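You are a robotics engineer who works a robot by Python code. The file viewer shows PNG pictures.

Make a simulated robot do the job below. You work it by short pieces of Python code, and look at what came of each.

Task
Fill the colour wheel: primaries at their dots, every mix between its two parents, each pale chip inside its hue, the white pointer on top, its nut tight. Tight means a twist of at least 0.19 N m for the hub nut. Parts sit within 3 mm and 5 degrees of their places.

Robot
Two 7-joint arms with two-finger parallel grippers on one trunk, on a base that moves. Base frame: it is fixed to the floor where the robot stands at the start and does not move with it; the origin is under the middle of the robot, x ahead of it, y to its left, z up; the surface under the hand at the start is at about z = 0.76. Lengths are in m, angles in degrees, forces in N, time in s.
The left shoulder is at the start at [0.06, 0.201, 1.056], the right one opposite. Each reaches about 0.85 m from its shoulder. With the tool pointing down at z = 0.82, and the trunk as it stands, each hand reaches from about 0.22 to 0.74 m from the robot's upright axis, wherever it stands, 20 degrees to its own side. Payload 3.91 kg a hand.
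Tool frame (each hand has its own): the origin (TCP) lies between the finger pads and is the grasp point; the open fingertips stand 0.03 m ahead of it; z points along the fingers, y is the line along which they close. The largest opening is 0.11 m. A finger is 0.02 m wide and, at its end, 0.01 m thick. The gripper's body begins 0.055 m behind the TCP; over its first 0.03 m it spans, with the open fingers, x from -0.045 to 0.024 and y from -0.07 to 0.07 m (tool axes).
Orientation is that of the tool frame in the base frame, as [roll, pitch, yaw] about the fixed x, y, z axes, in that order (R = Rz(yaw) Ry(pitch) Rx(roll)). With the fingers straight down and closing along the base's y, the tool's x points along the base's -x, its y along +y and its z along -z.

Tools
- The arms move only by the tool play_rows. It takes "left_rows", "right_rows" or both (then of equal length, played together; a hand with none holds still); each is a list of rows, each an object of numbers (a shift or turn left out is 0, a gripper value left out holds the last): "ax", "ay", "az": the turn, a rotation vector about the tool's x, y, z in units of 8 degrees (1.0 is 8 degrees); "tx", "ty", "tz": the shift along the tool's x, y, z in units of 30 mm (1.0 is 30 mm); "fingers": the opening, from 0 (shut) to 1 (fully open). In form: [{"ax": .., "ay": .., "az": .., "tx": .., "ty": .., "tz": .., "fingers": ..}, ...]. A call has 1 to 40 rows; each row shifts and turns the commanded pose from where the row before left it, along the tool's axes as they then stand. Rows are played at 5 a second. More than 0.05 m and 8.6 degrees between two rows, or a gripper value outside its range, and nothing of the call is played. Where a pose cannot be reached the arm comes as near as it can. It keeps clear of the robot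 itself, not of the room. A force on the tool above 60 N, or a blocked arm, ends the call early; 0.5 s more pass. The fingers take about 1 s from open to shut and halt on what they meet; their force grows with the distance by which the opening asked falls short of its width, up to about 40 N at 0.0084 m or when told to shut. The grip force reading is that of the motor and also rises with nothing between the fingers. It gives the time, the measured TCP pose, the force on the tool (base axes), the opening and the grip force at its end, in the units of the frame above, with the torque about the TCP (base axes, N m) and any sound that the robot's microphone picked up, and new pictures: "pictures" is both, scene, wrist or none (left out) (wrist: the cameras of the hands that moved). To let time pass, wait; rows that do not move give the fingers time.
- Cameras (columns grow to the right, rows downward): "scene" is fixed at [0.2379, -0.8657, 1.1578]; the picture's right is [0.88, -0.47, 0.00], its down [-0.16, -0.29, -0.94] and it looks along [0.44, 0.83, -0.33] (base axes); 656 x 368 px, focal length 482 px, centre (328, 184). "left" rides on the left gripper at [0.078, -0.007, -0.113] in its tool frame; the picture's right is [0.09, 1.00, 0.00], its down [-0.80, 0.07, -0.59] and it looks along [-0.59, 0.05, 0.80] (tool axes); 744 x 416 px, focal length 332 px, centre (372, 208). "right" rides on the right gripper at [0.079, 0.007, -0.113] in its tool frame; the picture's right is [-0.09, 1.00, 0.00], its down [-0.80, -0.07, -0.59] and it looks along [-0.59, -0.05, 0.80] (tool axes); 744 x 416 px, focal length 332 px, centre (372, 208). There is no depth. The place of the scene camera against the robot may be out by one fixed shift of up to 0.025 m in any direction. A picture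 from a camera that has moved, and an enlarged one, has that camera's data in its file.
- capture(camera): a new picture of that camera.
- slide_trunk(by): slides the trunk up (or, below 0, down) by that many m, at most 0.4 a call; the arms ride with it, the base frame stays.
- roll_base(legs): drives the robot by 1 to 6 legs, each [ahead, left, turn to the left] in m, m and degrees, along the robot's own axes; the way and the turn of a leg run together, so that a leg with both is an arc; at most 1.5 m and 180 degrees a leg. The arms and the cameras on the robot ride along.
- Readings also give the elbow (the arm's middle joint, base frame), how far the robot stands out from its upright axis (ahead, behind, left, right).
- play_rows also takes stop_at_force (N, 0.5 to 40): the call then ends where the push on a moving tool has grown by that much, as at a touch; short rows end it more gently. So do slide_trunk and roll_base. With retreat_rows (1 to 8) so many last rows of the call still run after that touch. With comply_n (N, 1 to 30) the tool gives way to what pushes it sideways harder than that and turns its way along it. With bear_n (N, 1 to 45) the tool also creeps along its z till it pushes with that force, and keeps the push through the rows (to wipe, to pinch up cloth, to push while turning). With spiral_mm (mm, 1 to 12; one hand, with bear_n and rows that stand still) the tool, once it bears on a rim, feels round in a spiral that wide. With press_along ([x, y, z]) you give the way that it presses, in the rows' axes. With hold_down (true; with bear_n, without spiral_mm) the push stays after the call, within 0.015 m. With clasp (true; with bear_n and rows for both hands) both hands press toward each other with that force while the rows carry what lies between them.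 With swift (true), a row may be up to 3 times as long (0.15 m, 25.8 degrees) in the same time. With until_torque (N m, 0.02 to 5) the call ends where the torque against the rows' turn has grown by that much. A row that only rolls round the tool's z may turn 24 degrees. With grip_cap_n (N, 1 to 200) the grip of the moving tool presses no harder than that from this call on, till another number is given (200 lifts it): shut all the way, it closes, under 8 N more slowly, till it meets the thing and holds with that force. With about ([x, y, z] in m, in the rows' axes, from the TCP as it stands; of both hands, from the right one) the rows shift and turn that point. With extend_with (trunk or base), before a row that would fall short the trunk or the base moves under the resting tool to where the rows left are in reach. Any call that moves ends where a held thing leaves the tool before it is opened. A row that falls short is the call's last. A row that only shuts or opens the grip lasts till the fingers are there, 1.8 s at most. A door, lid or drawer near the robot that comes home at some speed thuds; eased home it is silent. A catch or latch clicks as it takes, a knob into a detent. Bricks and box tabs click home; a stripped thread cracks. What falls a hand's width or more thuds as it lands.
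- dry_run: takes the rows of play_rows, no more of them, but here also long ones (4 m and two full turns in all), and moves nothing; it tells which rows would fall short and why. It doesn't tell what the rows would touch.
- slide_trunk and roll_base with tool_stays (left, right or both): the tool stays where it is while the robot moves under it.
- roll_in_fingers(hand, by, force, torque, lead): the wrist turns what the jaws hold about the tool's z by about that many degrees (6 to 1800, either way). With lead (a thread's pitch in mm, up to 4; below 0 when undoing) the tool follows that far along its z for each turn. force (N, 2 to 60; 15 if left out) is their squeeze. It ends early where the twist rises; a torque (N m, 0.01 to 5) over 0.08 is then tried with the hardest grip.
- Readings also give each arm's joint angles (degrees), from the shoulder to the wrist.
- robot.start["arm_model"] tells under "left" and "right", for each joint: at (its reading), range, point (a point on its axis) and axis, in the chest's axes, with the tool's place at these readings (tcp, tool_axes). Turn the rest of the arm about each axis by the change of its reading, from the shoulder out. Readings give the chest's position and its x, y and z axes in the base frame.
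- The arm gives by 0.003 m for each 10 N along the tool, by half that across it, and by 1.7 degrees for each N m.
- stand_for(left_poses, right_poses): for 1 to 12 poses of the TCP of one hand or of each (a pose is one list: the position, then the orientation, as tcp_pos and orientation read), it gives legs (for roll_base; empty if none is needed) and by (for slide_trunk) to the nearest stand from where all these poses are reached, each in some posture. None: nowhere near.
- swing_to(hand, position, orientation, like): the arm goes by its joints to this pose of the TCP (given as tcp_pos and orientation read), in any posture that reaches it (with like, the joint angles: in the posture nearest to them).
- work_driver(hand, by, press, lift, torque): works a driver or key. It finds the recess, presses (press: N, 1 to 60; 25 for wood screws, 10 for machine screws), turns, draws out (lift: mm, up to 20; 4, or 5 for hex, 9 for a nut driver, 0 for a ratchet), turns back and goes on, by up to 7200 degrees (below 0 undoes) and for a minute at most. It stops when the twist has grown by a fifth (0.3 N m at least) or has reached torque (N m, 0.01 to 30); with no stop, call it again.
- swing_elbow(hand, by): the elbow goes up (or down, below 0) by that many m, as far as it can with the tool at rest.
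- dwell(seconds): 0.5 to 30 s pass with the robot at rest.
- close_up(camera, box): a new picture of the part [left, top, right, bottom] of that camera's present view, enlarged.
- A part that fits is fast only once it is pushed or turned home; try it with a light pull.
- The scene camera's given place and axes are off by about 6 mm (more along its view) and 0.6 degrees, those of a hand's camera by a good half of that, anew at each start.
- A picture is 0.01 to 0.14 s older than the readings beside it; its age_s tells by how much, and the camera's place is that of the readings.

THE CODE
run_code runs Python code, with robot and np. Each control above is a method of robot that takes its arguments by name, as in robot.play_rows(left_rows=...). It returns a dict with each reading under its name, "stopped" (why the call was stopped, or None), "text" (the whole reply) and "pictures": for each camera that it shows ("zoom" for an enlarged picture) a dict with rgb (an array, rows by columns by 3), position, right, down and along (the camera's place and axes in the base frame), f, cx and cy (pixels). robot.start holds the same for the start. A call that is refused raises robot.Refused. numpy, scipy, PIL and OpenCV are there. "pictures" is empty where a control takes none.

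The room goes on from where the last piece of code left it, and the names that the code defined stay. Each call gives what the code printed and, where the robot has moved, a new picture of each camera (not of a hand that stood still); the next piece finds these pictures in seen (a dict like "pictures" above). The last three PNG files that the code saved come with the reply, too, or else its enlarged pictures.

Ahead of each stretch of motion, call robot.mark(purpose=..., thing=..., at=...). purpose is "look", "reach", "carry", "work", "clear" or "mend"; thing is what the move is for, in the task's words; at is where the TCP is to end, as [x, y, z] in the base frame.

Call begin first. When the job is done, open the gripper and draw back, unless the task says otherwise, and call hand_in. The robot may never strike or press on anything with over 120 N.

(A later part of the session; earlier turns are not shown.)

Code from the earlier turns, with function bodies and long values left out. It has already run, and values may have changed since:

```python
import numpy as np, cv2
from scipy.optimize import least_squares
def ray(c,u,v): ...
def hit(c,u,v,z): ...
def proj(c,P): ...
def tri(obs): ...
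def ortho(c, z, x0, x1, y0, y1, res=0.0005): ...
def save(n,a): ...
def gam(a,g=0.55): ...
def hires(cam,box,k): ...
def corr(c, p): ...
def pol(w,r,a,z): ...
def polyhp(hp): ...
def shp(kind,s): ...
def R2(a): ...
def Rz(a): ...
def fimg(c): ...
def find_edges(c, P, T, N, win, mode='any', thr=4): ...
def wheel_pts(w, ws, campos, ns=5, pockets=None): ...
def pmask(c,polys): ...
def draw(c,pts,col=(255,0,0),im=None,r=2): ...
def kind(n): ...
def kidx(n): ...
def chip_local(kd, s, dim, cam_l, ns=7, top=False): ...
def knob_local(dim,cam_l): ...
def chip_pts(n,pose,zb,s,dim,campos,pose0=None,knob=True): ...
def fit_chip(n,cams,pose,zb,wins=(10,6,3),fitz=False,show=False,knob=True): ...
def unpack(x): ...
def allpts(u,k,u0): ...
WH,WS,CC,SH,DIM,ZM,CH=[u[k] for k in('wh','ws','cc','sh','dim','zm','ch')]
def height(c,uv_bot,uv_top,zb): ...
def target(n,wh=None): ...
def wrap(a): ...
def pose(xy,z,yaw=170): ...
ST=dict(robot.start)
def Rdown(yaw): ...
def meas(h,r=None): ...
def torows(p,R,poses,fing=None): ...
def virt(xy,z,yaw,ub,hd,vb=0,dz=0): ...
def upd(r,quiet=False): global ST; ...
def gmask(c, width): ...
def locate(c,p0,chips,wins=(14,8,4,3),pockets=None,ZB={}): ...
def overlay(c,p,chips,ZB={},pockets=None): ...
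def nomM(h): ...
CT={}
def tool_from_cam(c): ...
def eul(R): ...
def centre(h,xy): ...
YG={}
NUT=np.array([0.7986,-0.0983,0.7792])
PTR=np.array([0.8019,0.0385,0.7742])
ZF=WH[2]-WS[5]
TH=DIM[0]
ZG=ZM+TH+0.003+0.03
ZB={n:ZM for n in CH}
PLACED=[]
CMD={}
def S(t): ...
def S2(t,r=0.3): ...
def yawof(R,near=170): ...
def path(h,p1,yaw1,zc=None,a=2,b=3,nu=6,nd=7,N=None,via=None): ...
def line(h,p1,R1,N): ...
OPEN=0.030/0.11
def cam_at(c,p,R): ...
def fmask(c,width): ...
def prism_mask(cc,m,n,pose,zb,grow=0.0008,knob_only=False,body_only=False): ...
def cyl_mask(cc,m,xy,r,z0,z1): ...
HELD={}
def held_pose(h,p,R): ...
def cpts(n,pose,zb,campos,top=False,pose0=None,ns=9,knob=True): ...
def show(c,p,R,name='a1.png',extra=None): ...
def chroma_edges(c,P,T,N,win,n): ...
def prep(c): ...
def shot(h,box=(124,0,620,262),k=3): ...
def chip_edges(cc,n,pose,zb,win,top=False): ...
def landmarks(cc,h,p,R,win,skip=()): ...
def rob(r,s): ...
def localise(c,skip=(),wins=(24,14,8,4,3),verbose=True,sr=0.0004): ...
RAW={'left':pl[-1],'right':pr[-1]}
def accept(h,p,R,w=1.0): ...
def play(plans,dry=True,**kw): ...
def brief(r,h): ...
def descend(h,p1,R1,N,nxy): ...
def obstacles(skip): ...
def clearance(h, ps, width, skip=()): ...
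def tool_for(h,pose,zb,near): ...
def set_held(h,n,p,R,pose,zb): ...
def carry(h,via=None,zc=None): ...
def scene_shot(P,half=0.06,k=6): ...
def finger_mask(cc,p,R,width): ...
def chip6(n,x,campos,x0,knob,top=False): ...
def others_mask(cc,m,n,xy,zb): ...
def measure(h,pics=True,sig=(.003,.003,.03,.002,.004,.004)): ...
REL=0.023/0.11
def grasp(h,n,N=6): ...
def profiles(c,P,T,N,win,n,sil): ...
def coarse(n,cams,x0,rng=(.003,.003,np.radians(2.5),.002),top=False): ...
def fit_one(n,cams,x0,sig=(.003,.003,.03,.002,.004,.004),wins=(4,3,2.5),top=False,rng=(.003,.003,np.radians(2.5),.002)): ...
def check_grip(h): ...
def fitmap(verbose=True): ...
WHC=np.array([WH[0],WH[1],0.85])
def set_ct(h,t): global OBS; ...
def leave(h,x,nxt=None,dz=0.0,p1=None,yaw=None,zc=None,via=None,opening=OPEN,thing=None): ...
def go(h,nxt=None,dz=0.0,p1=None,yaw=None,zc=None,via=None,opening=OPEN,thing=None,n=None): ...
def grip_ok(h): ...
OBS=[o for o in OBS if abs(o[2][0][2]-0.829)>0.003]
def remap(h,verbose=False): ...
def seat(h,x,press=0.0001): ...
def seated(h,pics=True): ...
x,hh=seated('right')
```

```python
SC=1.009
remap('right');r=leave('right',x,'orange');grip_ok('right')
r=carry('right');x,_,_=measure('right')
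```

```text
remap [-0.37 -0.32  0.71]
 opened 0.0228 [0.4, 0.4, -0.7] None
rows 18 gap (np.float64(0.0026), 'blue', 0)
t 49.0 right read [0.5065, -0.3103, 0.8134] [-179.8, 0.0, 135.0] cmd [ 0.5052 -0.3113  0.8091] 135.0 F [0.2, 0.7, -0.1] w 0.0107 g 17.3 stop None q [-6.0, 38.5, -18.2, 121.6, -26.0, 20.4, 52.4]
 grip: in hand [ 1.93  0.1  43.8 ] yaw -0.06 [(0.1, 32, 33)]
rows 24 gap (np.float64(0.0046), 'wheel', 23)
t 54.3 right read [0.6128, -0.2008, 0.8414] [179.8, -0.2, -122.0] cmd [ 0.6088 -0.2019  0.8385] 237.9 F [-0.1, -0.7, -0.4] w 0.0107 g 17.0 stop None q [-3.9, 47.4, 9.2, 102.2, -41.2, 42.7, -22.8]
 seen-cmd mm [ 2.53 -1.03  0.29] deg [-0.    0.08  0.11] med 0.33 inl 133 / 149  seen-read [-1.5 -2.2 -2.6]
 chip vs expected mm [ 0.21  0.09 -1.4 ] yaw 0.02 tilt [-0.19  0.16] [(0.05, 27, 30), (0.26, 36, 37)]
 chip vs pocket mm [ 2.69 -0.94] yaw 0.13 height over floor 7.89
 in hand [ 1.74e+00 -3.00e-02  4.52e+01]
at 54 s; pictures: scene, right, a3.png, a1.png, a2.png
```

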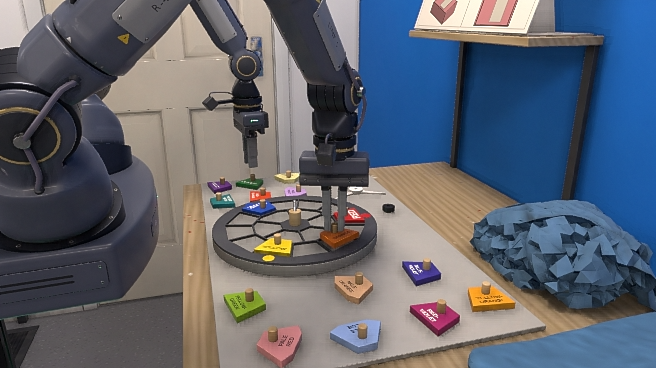

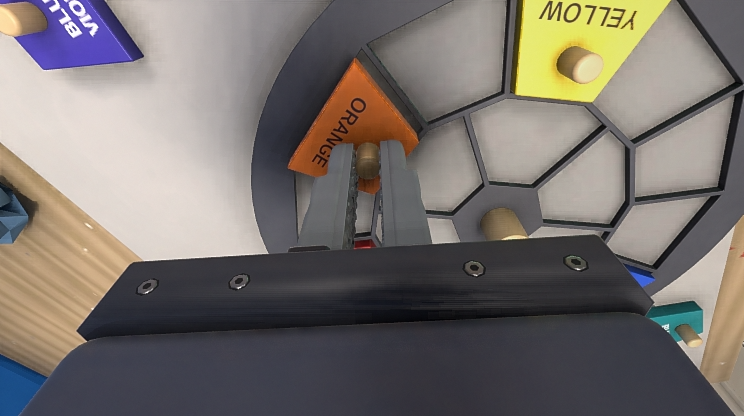

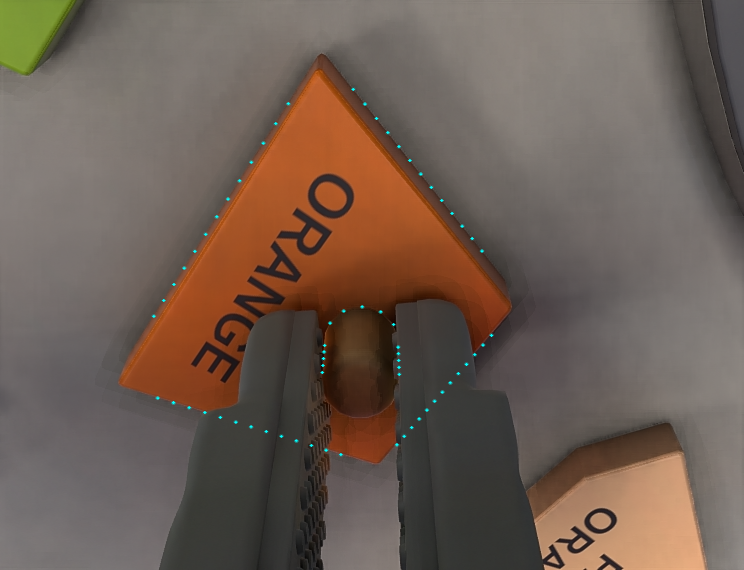

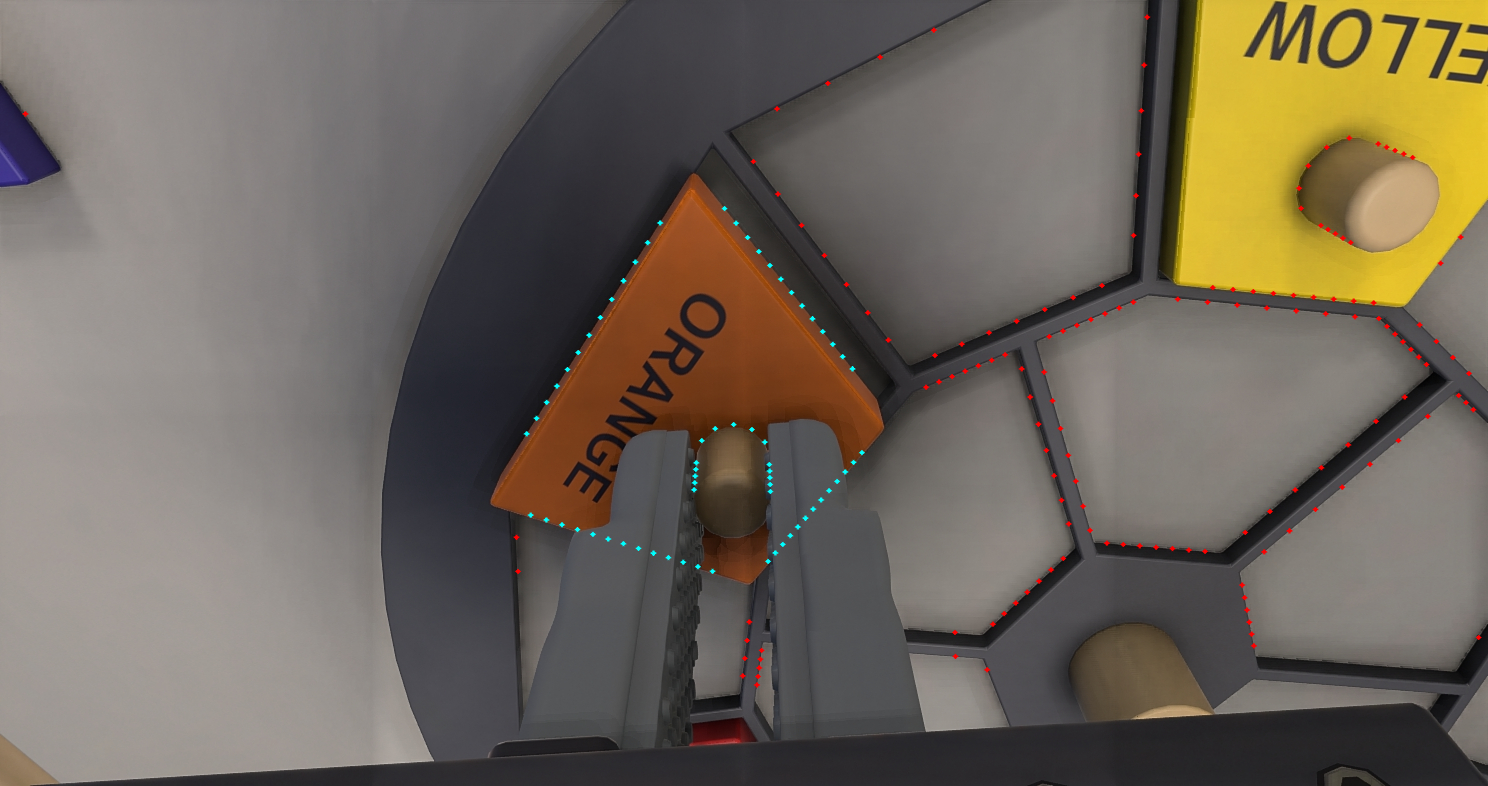

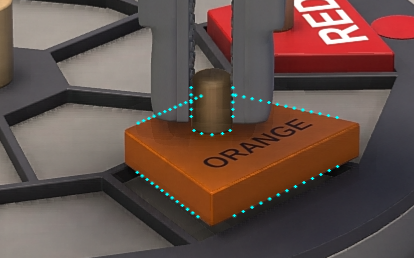

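```python
def ease(h,x,height=0.0062):
    n=HELD[h][0];T=target(n);p,R=CMD[h];o=np.array([x[0],x[1],x[3]]);da=np.radians(wrap(np.degrees(T[2]-x[2])))
    p1=np.array([T[0],T[1],min(x[3],ZF+height)])+Rz(da)@(p-o)
    ps=[(p+s*(p1-p),Rz(s*da)@R) for s in(.6,1)]
    return play({h:(ps,None)})
def finish(h,x):
    n=HELD[h][0];T=target(n)
    if np.linalg.norm(x[:2]-T[:2])>0.0013 or abs(wrap(np.degrees(x[2]-T[2])))>1.2:
        ease(h,x);k=len(OBS);x,qual,q=measure(h,sig=(.0005,.0005,.01,.0005,.004,.004));del OBS[k:]
        assert np.linalg.norm(x[:2]-T[:2])<0.0015
    r=seat(h,x);x,hh=seated(h)
    return x,hh,r
x,hh,r=finish('right',x)
```

```text
t 55.0 right read [0.6093, -0.1993, 0.8413] [179.8, -0.2, -122.0] cmd [ 0.6086 -0.202   0.8371] 237.9 F [0.8, 0.4, 0.0] w 0.0107 g 17.3 stop None q [-4.1, 47.2, 9.1, 103.0, -41.4, 42.2, -22.3]
 seen-cmd mm [-0.54  0.5   1.21] deg [0.   0.09 0.15] med 0.32 inl 134 / 157  seen-read [-1.2 -2.2 -3. ]
 chip vs expected mm [-0.02 -0.03  0.29] yaw 0.01 tilt [-0.04  0.36] [(0.17, 28, 32), (0.4, 34, 37)]
 chip vs pocket mm [-0.63  0.46] yaw 0.16 height over floor 7.69
 in hand [ 1.770e+00 -3.000e-02  4.492e+01]
t 56.2 right read [0.609, -0.1989, 0.8333] [179.8, -0.2, -122.0] cmd [ 0.6087 -0.202   0.8305] 237.9 F [0.0, 0.3, 1.5] w 0.0107 g 17.6 stop None q [-4.0, 48.3, 8.6, 102.7, -41.9, 41.4, -22.0]
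 seen-cmd mm [-0.09  0.    0.39] deg [-0.    0.05  0.14] med 0.28 inl 119 / 141  seen-read [-0.4 -3.1 -2.4]
 seated: by hand pose [-0.13 -0.  ] 0.29 | by fit [0.3  0.54] yaw -0.07 height -0.19 tilt [-0.    0.19] [(0.3, 7, 7), (0.31, 11, 11)]
at 56 s; pictures: scene, right, a1.png, a2.png
```

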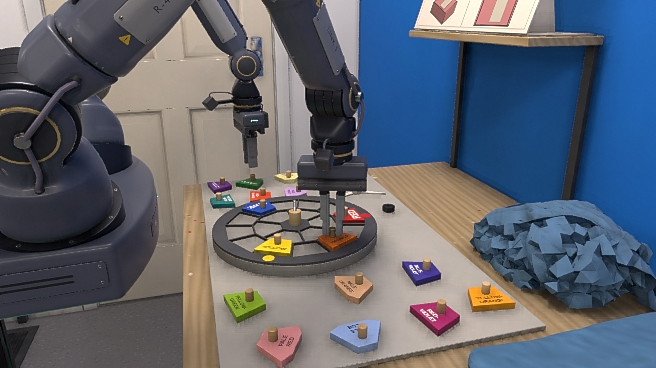

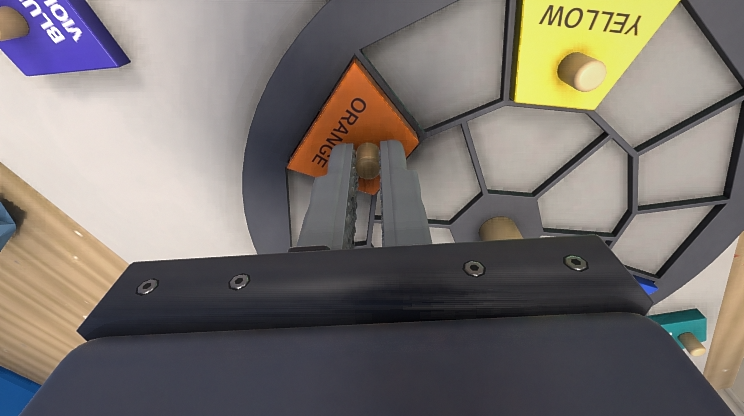

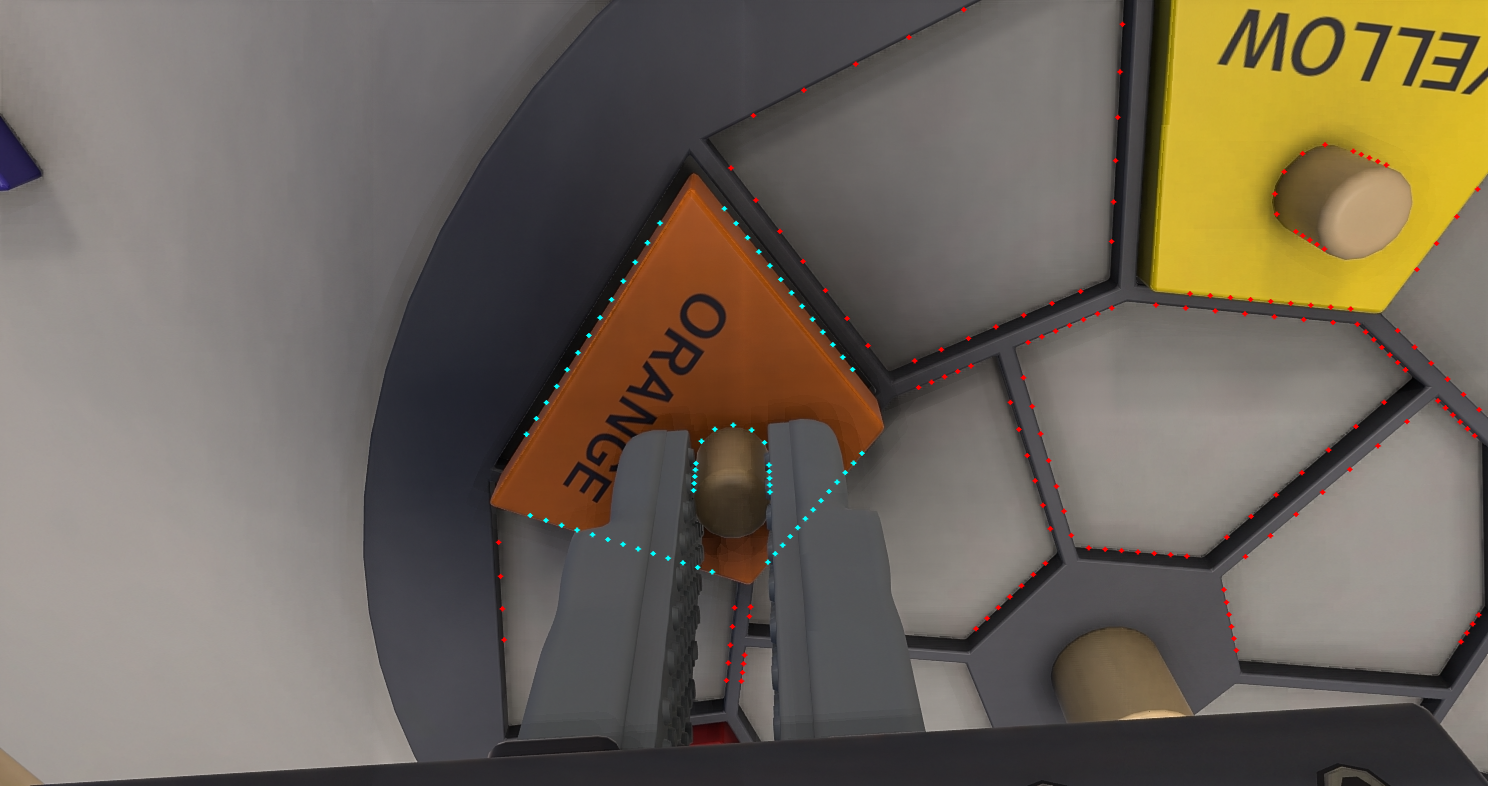

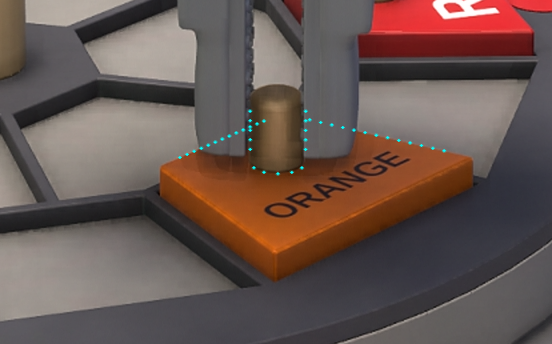

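```python
def hand_pose(h):
    c=shot(h);p,R=localise(c);accept(h,p,R,0.6)
x[:2]=target('orange')[:2]+[0.0,0.0002]
remap('right');r=leave('right',x,'yellow-orange',dz=0.04)
remap('left');hand_pose('left')
r=grasp('left','green',5);grip_ok('left')
r=carry('left');x,_,_=measure('left')
```

```text
remap [-1.22  0.3  -1.48]
 opened 0.0227 [-0.2, -0.1, 0.3] None
rows 15 gap (np.float64(0.0036), 'orange', 0)
t 60.8 right read [0.7313, -0.4354, 0.8501] [179.8, 0.0, -164.8] cmd [ 0.7309 -0.4383  0.8491] 195.0 F [-0.3, 0.1, -0.8] w 0.03 g 0.1 stop None q [14.9, 57.7, 5.1, 58.3, -27.0, 62.3, -24.0]
 remap [-1.51  1.8  -1.47]
 seen-cmd mm [ 0.25 -0.51 -2.29] deg [-0.    0.    0.01] med 0.68 inl 137 / 172  seen-read [ 1.3  2.3 -3.3]
t 63.5 left read [0.6089, 0.2043, 0.8134] [-179.9, -0.3, 175.0] cmd [0.6089 0.2059 0.8091] 175.0 F [-0.3, -0.3, 2.3] w 0.011 g 20.0 stop None q [0.0, 38.3, -18.6, 115.9, -20.1, 23.8, 7.6]
 grip: in hand [ 0.58  0.14 43.85] yaw 0.24 [(0.19, 30, 36)]
rows 17 gap (np.float64(0.0004), 'violet', 0)
Traceback (most recent call last):
  File "code39", line 8, in <module>
    r=carry('left');x,_,_=measure('left')
  File "code28", line 38, in carry
    assert g[0]>0.002
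           ^^^^^^^^^^
AssertionError
at 64 s; pictures: scene, right, left, a3.png
```

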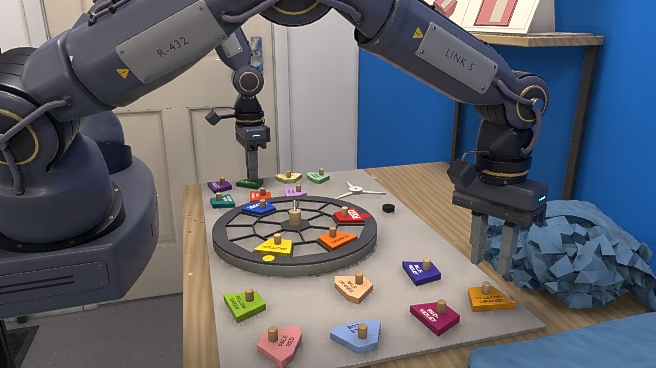

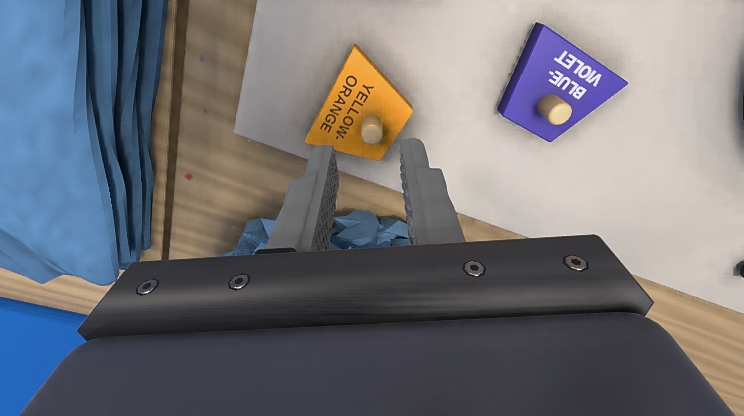

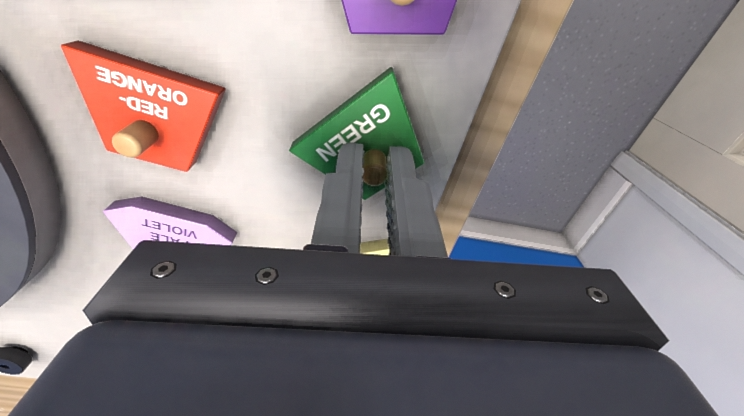

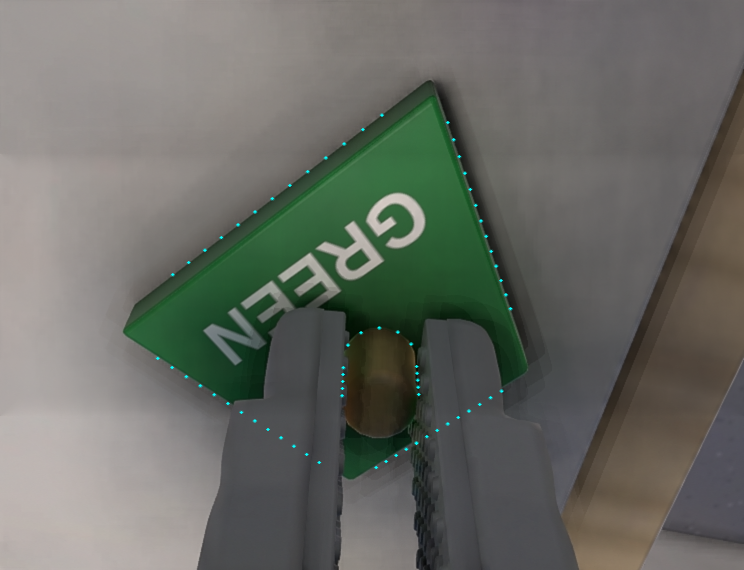

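```python
def obstacles(skip):
    O=[('stud',WH[:2],0.003,0.8378),('hub',WH[:2],0.011,0.817),('wheel',WH[:2],0.152,WH[2]),('nut',NUT[:2],0.0132,NUT[2]),('pointer',PTR[:2],0.071,PTR[2])]
    O=[o for o in O if o[0] not in skip]
    for n in CH:
        if n not in skip:
            O+=[(n+' knob',CH[n][:2],0.006,ZB[n]+TH+0.016),(n,CH[n][:2],0.016,ZB[n]+TH)]
            V=shp(kind(n),SH[kind(n)])@R2(CH[n][2]).T+CH[n][:2];W=np.roll(V,-1,0)
            O+=[(n,a+(b-a)*s,0,ZB[n]+TH) for a,b in zip(V,W) for s in np.arange(0,1,.2)]
    return O
def clearance(h,ps,width,skip=()):
    best=(1,None,None);ps=[CMD[h]]+ps
    if h in HELD: skip=(*skip,HELD[h][0])
    O=obstacles(skip);XY=np.array([o[1] for o in O]);RR=np.array([o[2] for o in O]);ZT=np.array([o[3] for o in O])
    for i in range(len(ps)-1):
        for s in(0.25,.5,.75,1):
            p=ps[i][0]*(1-s)+ps[i+1][0]*s;R=ps[i][1] if s<.5 else ps[i+1][1];polys=[]
            for sg in(1,-1):
                for th,zz in((.012,.03),(.017,.005)):
                    polys.append(((np.array([[x,sg*y,zz] for x,y in((-.01,width/2),(.01,width/2),(.01,width/2+th),(-.01,width/2+th))])@R.T+p)[:,:2],p[2]-zz))
            if h in HELD and HELD[h][0] in CH:
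                q,zb=held_pose(h,p,R);n=HELD[h][0];polys.append((shp(kind(n),SH[kind(n)])@R2(q[2]).T+q[:2],zb))
            for V,zb in polys:
                near=np.where((np.linalg.norm(XY-p[:2],axis=1)-RR<0.07)&(zb-ZT<0.03))[0];V=(V*1e3).astype(np.float32)
                for k in near:
                    d=-cv2.pointPolygonTest(V,(float(XY[k,0]*1e3),float(XY[k,1]*1e3)),True)/1e3-RR[k];dz=zb-ZT[k]
                    g=np.hypot(max(d,0),max(dz,0)) if(d>0 or dz>0) else max(d,dz)
                    if g<best[0]: best=(round(float(g),4),O[k][0],i)
    return best
r=carry('left');x,_,_=measure('left')
```

```text
rows 17 gap (0.0046, 'wheel', 16)
t 67.8 left read [0.4858, -0.0901, 0.8428] [179.9, -0.3, 126.4] cmd [ 0.485  -0.0921  0.8386] 126.3 F [0.6, 0.2, 0.3] w 0.011 g 19.3 stop None q [-41.7, 50.0, -2.5, 116.2, -27.6, 30.0, 20.9]
 seen-cmd mm [-0.76  0.96  1.95] deg [0.11 0.12 0.07] med 0.29 inl 147 / 167  seen-read [-1.6 -1.1 -2.3]
 chip vs expected mm [ 0.47 -0.29 -1.9 ] yaw 0.26 tilt [ 0.05 -0.05] [(0.38, 30, 37), (0.32, 34, 37)]
 chip vs pocket mm [-0.38  0.76] yaw 0.33 height over floor 9.05
 in hand [ 0.06  0.35 45.75]
at 68 s; pictures: scene, left, a1.png, a2.png
```

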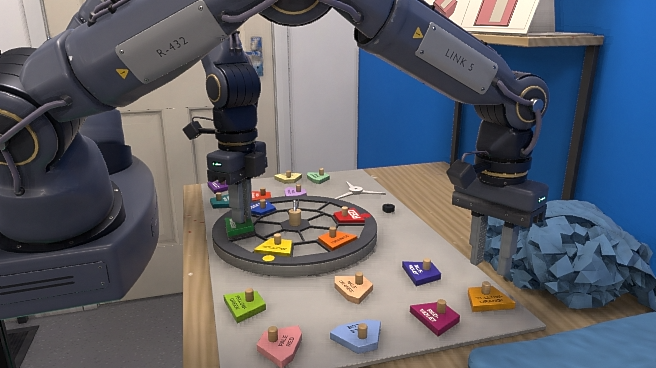

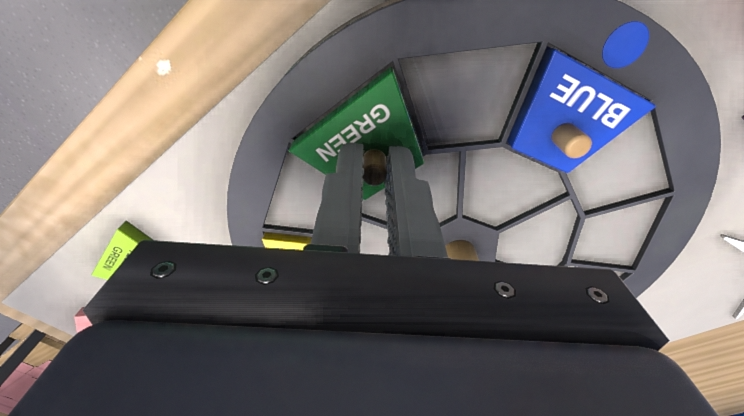

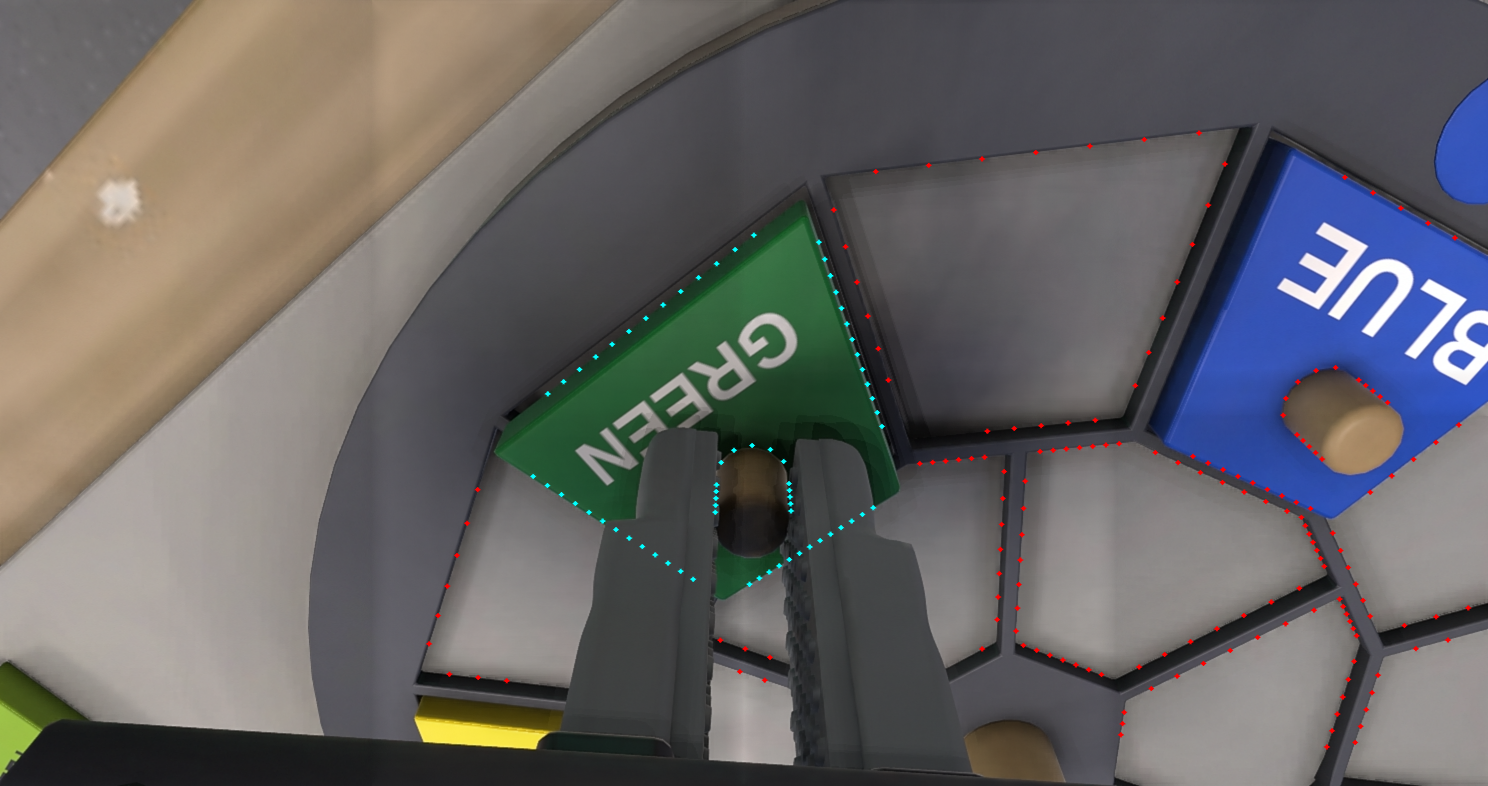

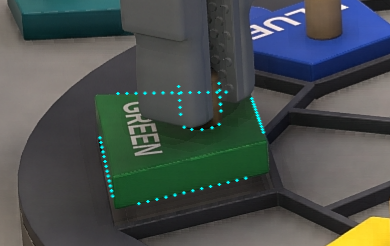

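```python
OBS=[o for o in OBS if o[4]>0.7]
def fit_one(n,cams,x0,sig=(.003,.003,.03,.002,.004,.004),wins=(4,3,2.5),top=False,rng=(.003,.003,np.radians(2.5),.002),extra=None):
    x0=np.array(x0,float);x=coarse(n,cams,x0,rng,top)
    for win in wins:
        xa=x.copy();M=[]
        for cc in cams:
            P,T,N=chip6(n,x,cc['position'],xa,True,top);M.append(find_edges(cc,P,T,N,win,'any',4))
        err=lambda x:[((proj(cc,chip6(n,x,cc['position'],xa,True,top)[0])-q)*nn).sum(1)[ok] for cc,(q,nn,ok) in zip(cams,M)]
        x=least_squares(lambda x:np.r_[rob(np.concatenate(err(x)),1.2),(x-x0)/sig,extra(x) if extra else []],x,x_scale=[1e-3,1e-3,.02,1e-3,.01,.01]).x
    E=err(x)
    return x,[(round(float(np.median(np.abs(e))),2) if len(e) else None,int((np.abs(e)<1.2).sum()),len(e)) for e in E],[chip6(n,x,cc['position'],xa,True,top)[0] for cc,m in zip(cams,M)]
def measure(h,pics=True,sig=(.003,.003,.03,.002,.003,.003),rng=(.002,.002,np.radians(1.5),.003)):
    n=HELD[h][0];c=shot(h);p,R=localise(c,sr=0.002);accept(h,p,R)
    q,zb=held_pose(h,p,R);cc=cam_at(c,p,R);cc['mask']=c['gm'].copy();others_mask(cc,cc['mask'],n,q[:2],zb)
    G=scene_shot(np.r_[q[:2],zb+.008],k=7);G['mask']=finger_mask(G,p,R,ST[h+'_gripper_width']);others_mask(G,G['mask'],n,q[:2],zb)
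    ex=lambda x:[((R.T@(np.array([x[0],x[1],x[3]])-p))[1]-0.00005)/0.00006]
    x0=np.r_[q,zb,0,0];x,qual,pts=fit_one(n,[cc,G],x0,sig,rng=rng,extra=ex)
    T=target(n);d=x[:2]-T[:2]
    print(' chip vs expected mm',((x-x0)[[0,1,3]]*1e3).round(2),'yaw',np.degrees(x[2]-x0[2]).round(2),'tilt',np.degrees(x[4:]).round(2),qual)
    set_held(h,n,p,R,x[:3],x[3])
    print(' chip vs pocket mm',(d*1e3).round(2),'yaw',wrap(np.degrees(x[2]-T[2])).round(2),'height over floor',round((x[3]-ZF)*1e3,2),' in hand',(HELD[h][1]*1e3).round(2).tolist())
    if pics: show(c,p,R,'a1.png',pts[0]);save('a2.png',draw(G,proj(G,pts[1]),col=(0,255,255),r=1))
    return x,qual,c['q']
def seat(h,x,press=0.0002,gain=0.85):
    n=HELD[h][0];T=target(n);p,R=CMD[h];o=np.array([x[0],x[1],x[3]]);da=np.radians(wrap(np.degrees(T[2]-x[2])))
    p1=np.r_[x[:2]+gain*(T[:2]-x[:2]),ZF-press]+Rz(da)@(p-o);ps=[]
    for s,sz in((.8,.05),(1,.25),(1,.65),(1,1)):
        ps.append((np.r_[p[:2]+s*(p1-p)[:2],p[2]+sz*(p1-p)[2]],Rz(s*da)@R))
    robot.mark(purpose='carry',thing=n+' chip',at=[float(v) for v in p1])
    return play({h:(ps,None)},stop_at_force=7)
def ease(h,x,height=0.0062,gain=0.8):
    n=HELD[h][0];T=target(n);p,R=CMD[h];o=np.array([x[0],x[1],x[3]]);da=np.radians(wrap(np.degrees(T[2]-x[2])))
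    p1=np.r_[x[:2]+gain*(T[:2]-x[:2]),min(x[3],ZF+height)]+Rz(da)@(p-o)
    return play({h:([(p+s*(p1-p),Rz(s*da)@R) for s in(.6,1)],None)})
def finish(h,x):
    n=HELD[h][0];T=target(n)
    if np.linalg.norm(x[:2]-T[:2])>0.0016 or abs(wrap(np.degrees(x[2]-T[2])))>1.5:
        ease(h,x);k=len(OBS);x,qual,q=measure(h,sig=(.0005,.0005,.01,.0005,.003,.003),rng=(.0006,.0006,np.radians(.5),.001));del OBS[k:]
        assert np.linalg.norm(x[:2]-T[:2])<0.0016
    r=seat(h,x);x,hh=seated(h)
    assert r['stopped'] is None and hh<0.0015,(r['stopped'],hh)
    return x
k=len(OBS);x,_,_=measure('left');del OBS[k:]
x=finish('left',x)
remap('left',True);r=leave('left',x,'violet');grip_ok('left')
r=carry('left');x,_,_=measure('left')
```

```text
seen-cmd mm [ 0.01 -0.07  0.1 ] deg [0.07 0.05 0.01] med 0.24 inl 146 / 167  seen-read [-1.6 -1.1 -2.2]
 chip vs expected mm [-0.09 -0.22  0.08] yaw -0.14 tilt [0.03 0.01] [(0.89, 24, 38), (0.33, 34, 37)]
 chip vs pocket mm [-0.51  0.52] yaw 0.2 height over floor 9.24  in hand [-0.06, 0.14, 45.66]
t 68.9 left read [0.486, -0.0906, 0.8344] [179.9, -0.3, 126.4] cmd [ 0.4846 -0.0917  0.8312] 126.2 F [0.2, 2.9, -1.1] w 0.011 g 19.6 stop None q [-41.7, 51.6, -3.1, 115.9, -27.9, 28.6, 21.2]
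 seen-cmd mm [ 0.23 -0.27  0.28] deg [0.03 0.04 0.19] med 0.26 inl 132 / 154  seen-read [-1.1 -1.3 -3. ]
 seated: by hand pose [ 0.13 -0.17] 0.08 | by fit [ 0.68 -0.63] yaw 0.21 height -0.56 tilt [0.01 0.07] [(0.67, 7, 12), (0.55, 11, 11)]
scale 1.0108 yaw -0.11 tool offs [ 0.68 -0.01 -0.15 -1.12]
[('r', 0.1, 0.5, 0.2), ('l', -1.0, 0.3, -0.4), ('l', 0.5, -0.3, -0.7), ('r', -0.3, -0.5, -0.1), ('l', 0.8, -0.1, 1.3), ('r', -1.5, 0.1, 0.3), ('r', -0.2, 0.7, -0.7), ('r', 1.8, -0.7, 0.3), ('l', -0.3, 0.1, -0.2)]
 remap [ 0.29 -0.09  0.09]
 opened 0.0228 [0.0, 0.4, 0.6] None
rows 22 gap (0.003, 'violet', 21)
t 76.4 left read [0.5371, 0.2147, 0.811] [179.9, -0.2, -140.2] cmd [0.5364 0.2169 0.8091] 220.0 F [0.4, -0.3, -0.7] w 0.0106 g 19.4 stop None q [-6.8, 35.5, -29.7, 130.0, -10.6, 12.3, 41.6]
 grip: in hand [ 1.35 -0.28 43.74] yaw 0.26 [(0.12, 32, 32)]
rows 29 gap (0.0046, 'wheel', 28)
t 82.5 left read [0.6423, -0.0427, 0.8407] [-179.9, 0.0, 87.9] cmd [ 0.6434 -0.0424  0.8384] 87.8 F [0.5, -0.4, 0.0] w 0.0108 g 19.9 stop None q [-16.9, 53.0, 3.9, 96.1, -33.2, 43.0, -36.9]
 seen-cmd mm [-0.34 -2.05 -0.89] deg [0.   0.13 0.13] med 0.25 inl 141 / 162  seen-read [ 0.8 -1.8 -3.1]
 chip vs expected mm [0.19 0.12 0.91] yaw 0.26 tilt [0.   0.05] [(0.43, 36, 36), (0.41, 24, 31)]
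 chip vs pocket mm [-0.25 -1.92] yaw 0.4 height over floor 9.02  in hand [1.48, -0.1, 42.83]
at 82 s; pictures: scene, left, a3.png, a1.png, a2.png
```

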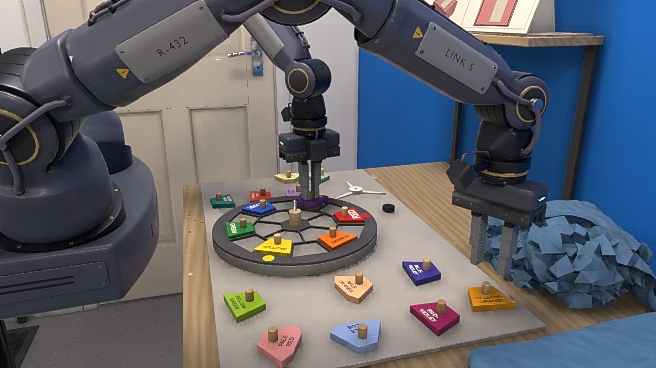

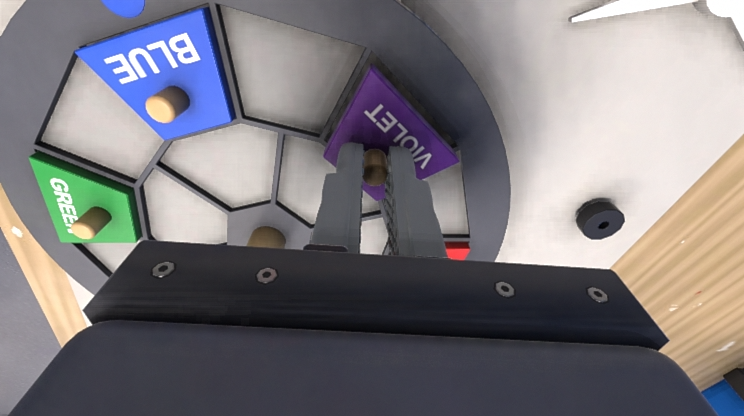

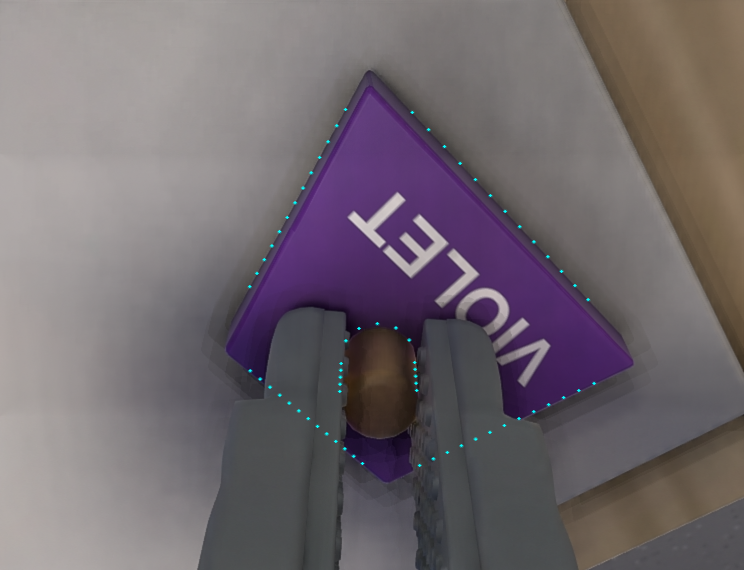

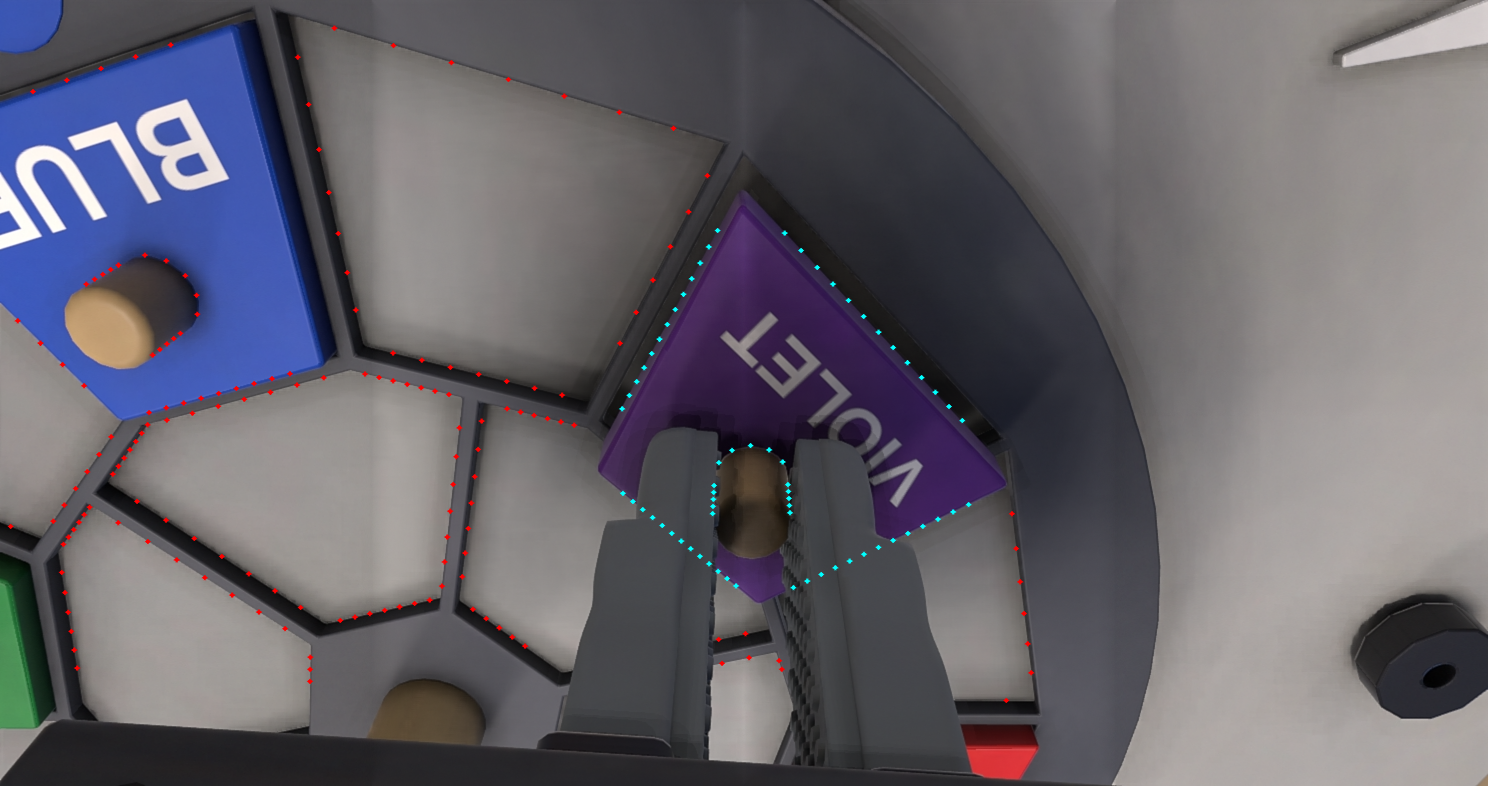

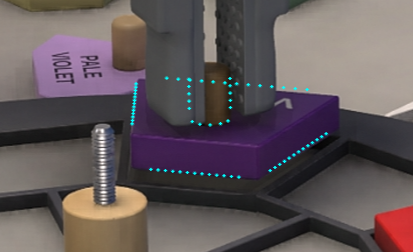

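```python
CH['green'][:2]=target('green')[:2]+[0.00013,-0.00017];CH['blue'][:2]=target('blue')[:2]+[0.00015,-0.00012]
_seated=seated
def seated(h,pics=True):
    n=HELD[h][0];c=shot(h);p,R=localise(c,sr=0.002)
    q,zb=held_pose(h,p,R);cc=cam_at(c,p,R);cc['mask']=c['gm'].copy();others_mask(cc,cc['mask'],n,q[:2],zb+.002)
    G=scene_shot(np.r_[q[:2],zb+.008],k=8);G['mask']=finger_mask(G,p,R,ST[h+'_gripper_width']);others_mask(G,G['mask'],n,q[:2],zb+.002)
    x0=np.r_[q,zb,0,0];x,qual,pts=fit_one(n,[cc,G],x0,(.0005,.0005,.01,.0005,.004,.004),top=True,rng=(.0006,.0006,np.radians(.5),.001))
    T=target(n)
    print(' seated: by hand pose',((q[:2]-T[:2])*1e3).round(2),round((zb-ZF)*1e3,2),'| by fit',((x[:2]-T[:2])*1e3).round(2),'yaw',wrap(np.degrees(x[2]-T[2])).round(2),'height',round((x[3]-ZF)*1e3,2),'tilt',np.degrees(x[4:]).round(2),qual)
    if pics: save('s_'+n.replace(' ','_')+'.png',G['rgb'])
    return x0,max(zb,x[3])-ZF
x=finish('left',x)
remap('left');r=leave('left',x,'red-orange');grip_ok('left')
r=carry('left');x,_,_=measure('left')
```

```text
t 83.2 left read [0.6424, -0.0432, 0.837] [-179.7, -0.1, 87.3] cmd [ 0.6432 -0.043   0.8347] 87.5 F [0.9, 0.8, -1.1] w 0.0108 g 20.1 stop None q [-16.6, 53.1, 3.9, 96.3, -33.4, 42.8, -37.4]
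 seen-cmd mm [-0.4   0.36  0.47] deg [ 0.06  0.08 -0.12] med 0.24 inl 134 / 160  seen-read [ 0.4  0.6 -1.8]
 chip vs expected mm [ 0.02 -0.19 -0.3 ] yaw 0.01 tilt [-0.    0.16] [(0.34, 35, 36), (0.47, 24, 35)]
 chip vs pocket mm [-0.49 -0.17] yaw -0.11 height over floor 6.37  in hand [1.29, -0.07, 43.13]
t 84.7 left read [0.642, -0.0423, 0.8359] [-179.9, -0.2, 87.4] cmd [ 0.6424 -0.0417  0.8341] 87.5 F [-0.5, 0.2, 0.4] w 0.0108 g 19.4 stop stopped in row 4 (left hand): the force on the tool changed by as much as was asked; the commanded pose now lies on the row's line, as far along as the tool got q [-16.6, 53.4, 3.8, 96.3, -33.5, 42.5, -37.3]
   >> stopped in row 4 (left hand): the force on the tool changed by as much as was asked; the commanded pose now lies on the row's line, as far along as the tool got
 seen-cmd mm [ 0.49 -0.96 -0.7 ] deg [-0.01  0.14 -0.08] med 0.28 inl 134 / 157  seen-read [ 0.9 -0.4 -2.5]
 seated: by hand pose [-0.36 -0.17] 4.58 | by fit [-0.36 -0.27] yaw -0.03 height 4.46 tilt [-0.01  0.13] [(0.15, 10, 10), (0.19, 12, 13)]
Traceback (most recent call last):
  File "code42", line 13, in <module>
    x=finish('left',x)
  File "code41", line 42, in finish
    assert r['stopped'] is None and hh<0.0015,(r['stopped'],hh)
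           ^^^^^^^^^^^^^^^^^^^^^^^^^^^^^^^^^^
AssertionError: ("stopped in row 4 (left hand): the force on the tool changed by as much as was asked; the commanded pose now lies on the row's line, as far along as the tool got", np.float64(0.0045782377826706355))
at 85 s; pictures: scene, left, a1.png, a2.png, s_violet.png
```

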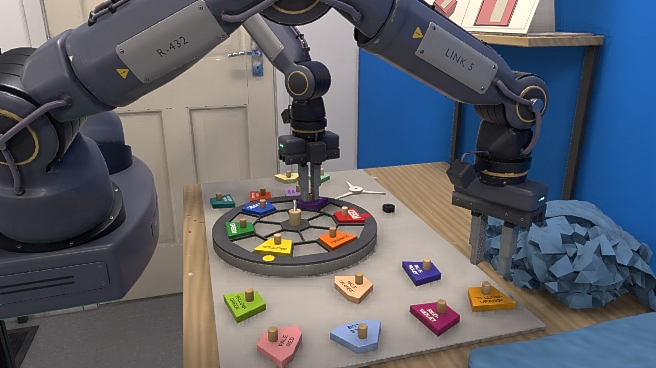

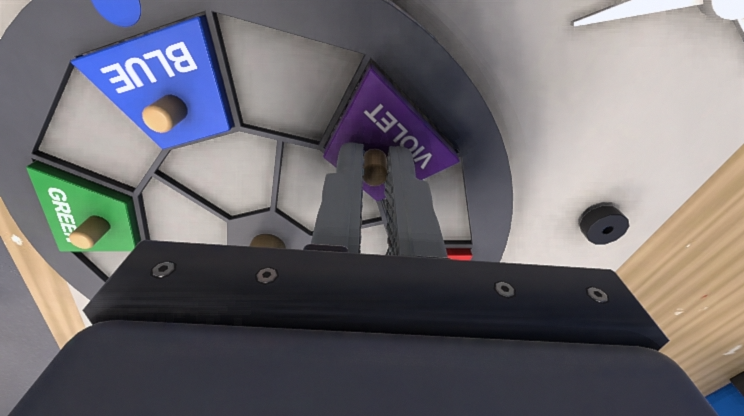

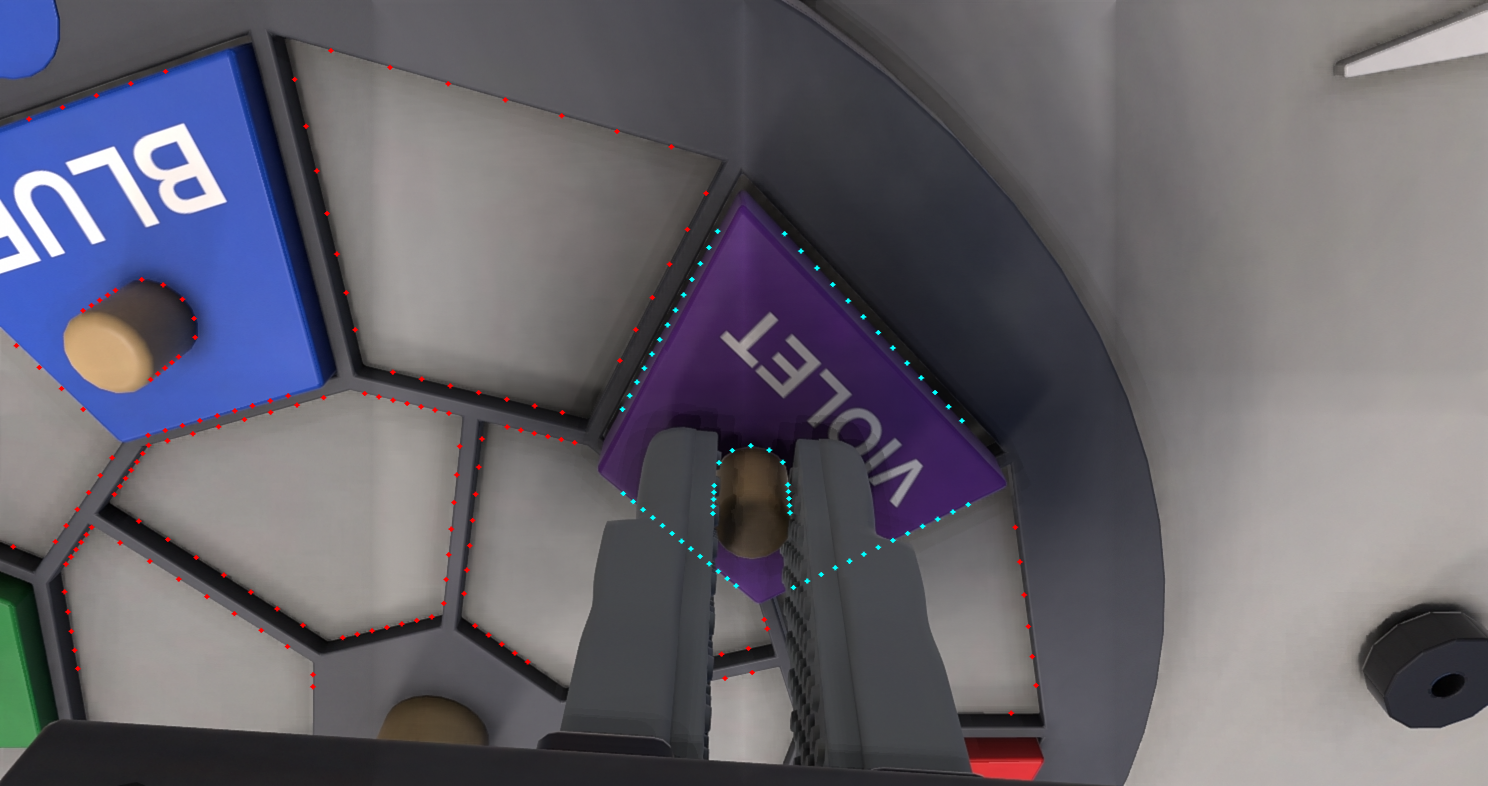

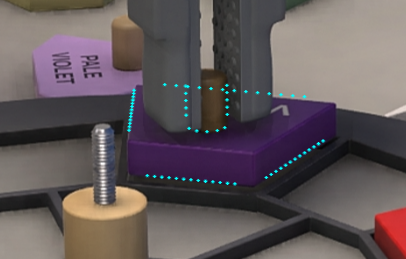

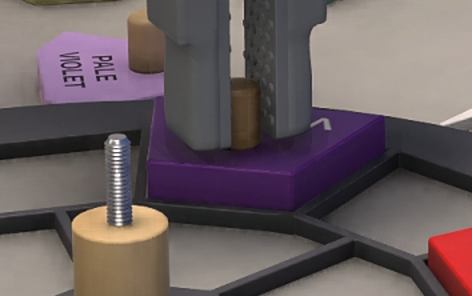

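```python
V1=hires('left',[310,45,470,175],6);save('a1.png',gam(V1['rgb'],.55))
G=scene_shot(np.r_[target('violet')[:2],.795],half=0.045,k=20);save('a2.png',gam(G['rgb'],.6))
```

```text
at 85 s; pictures: a1.png, a2.png
```

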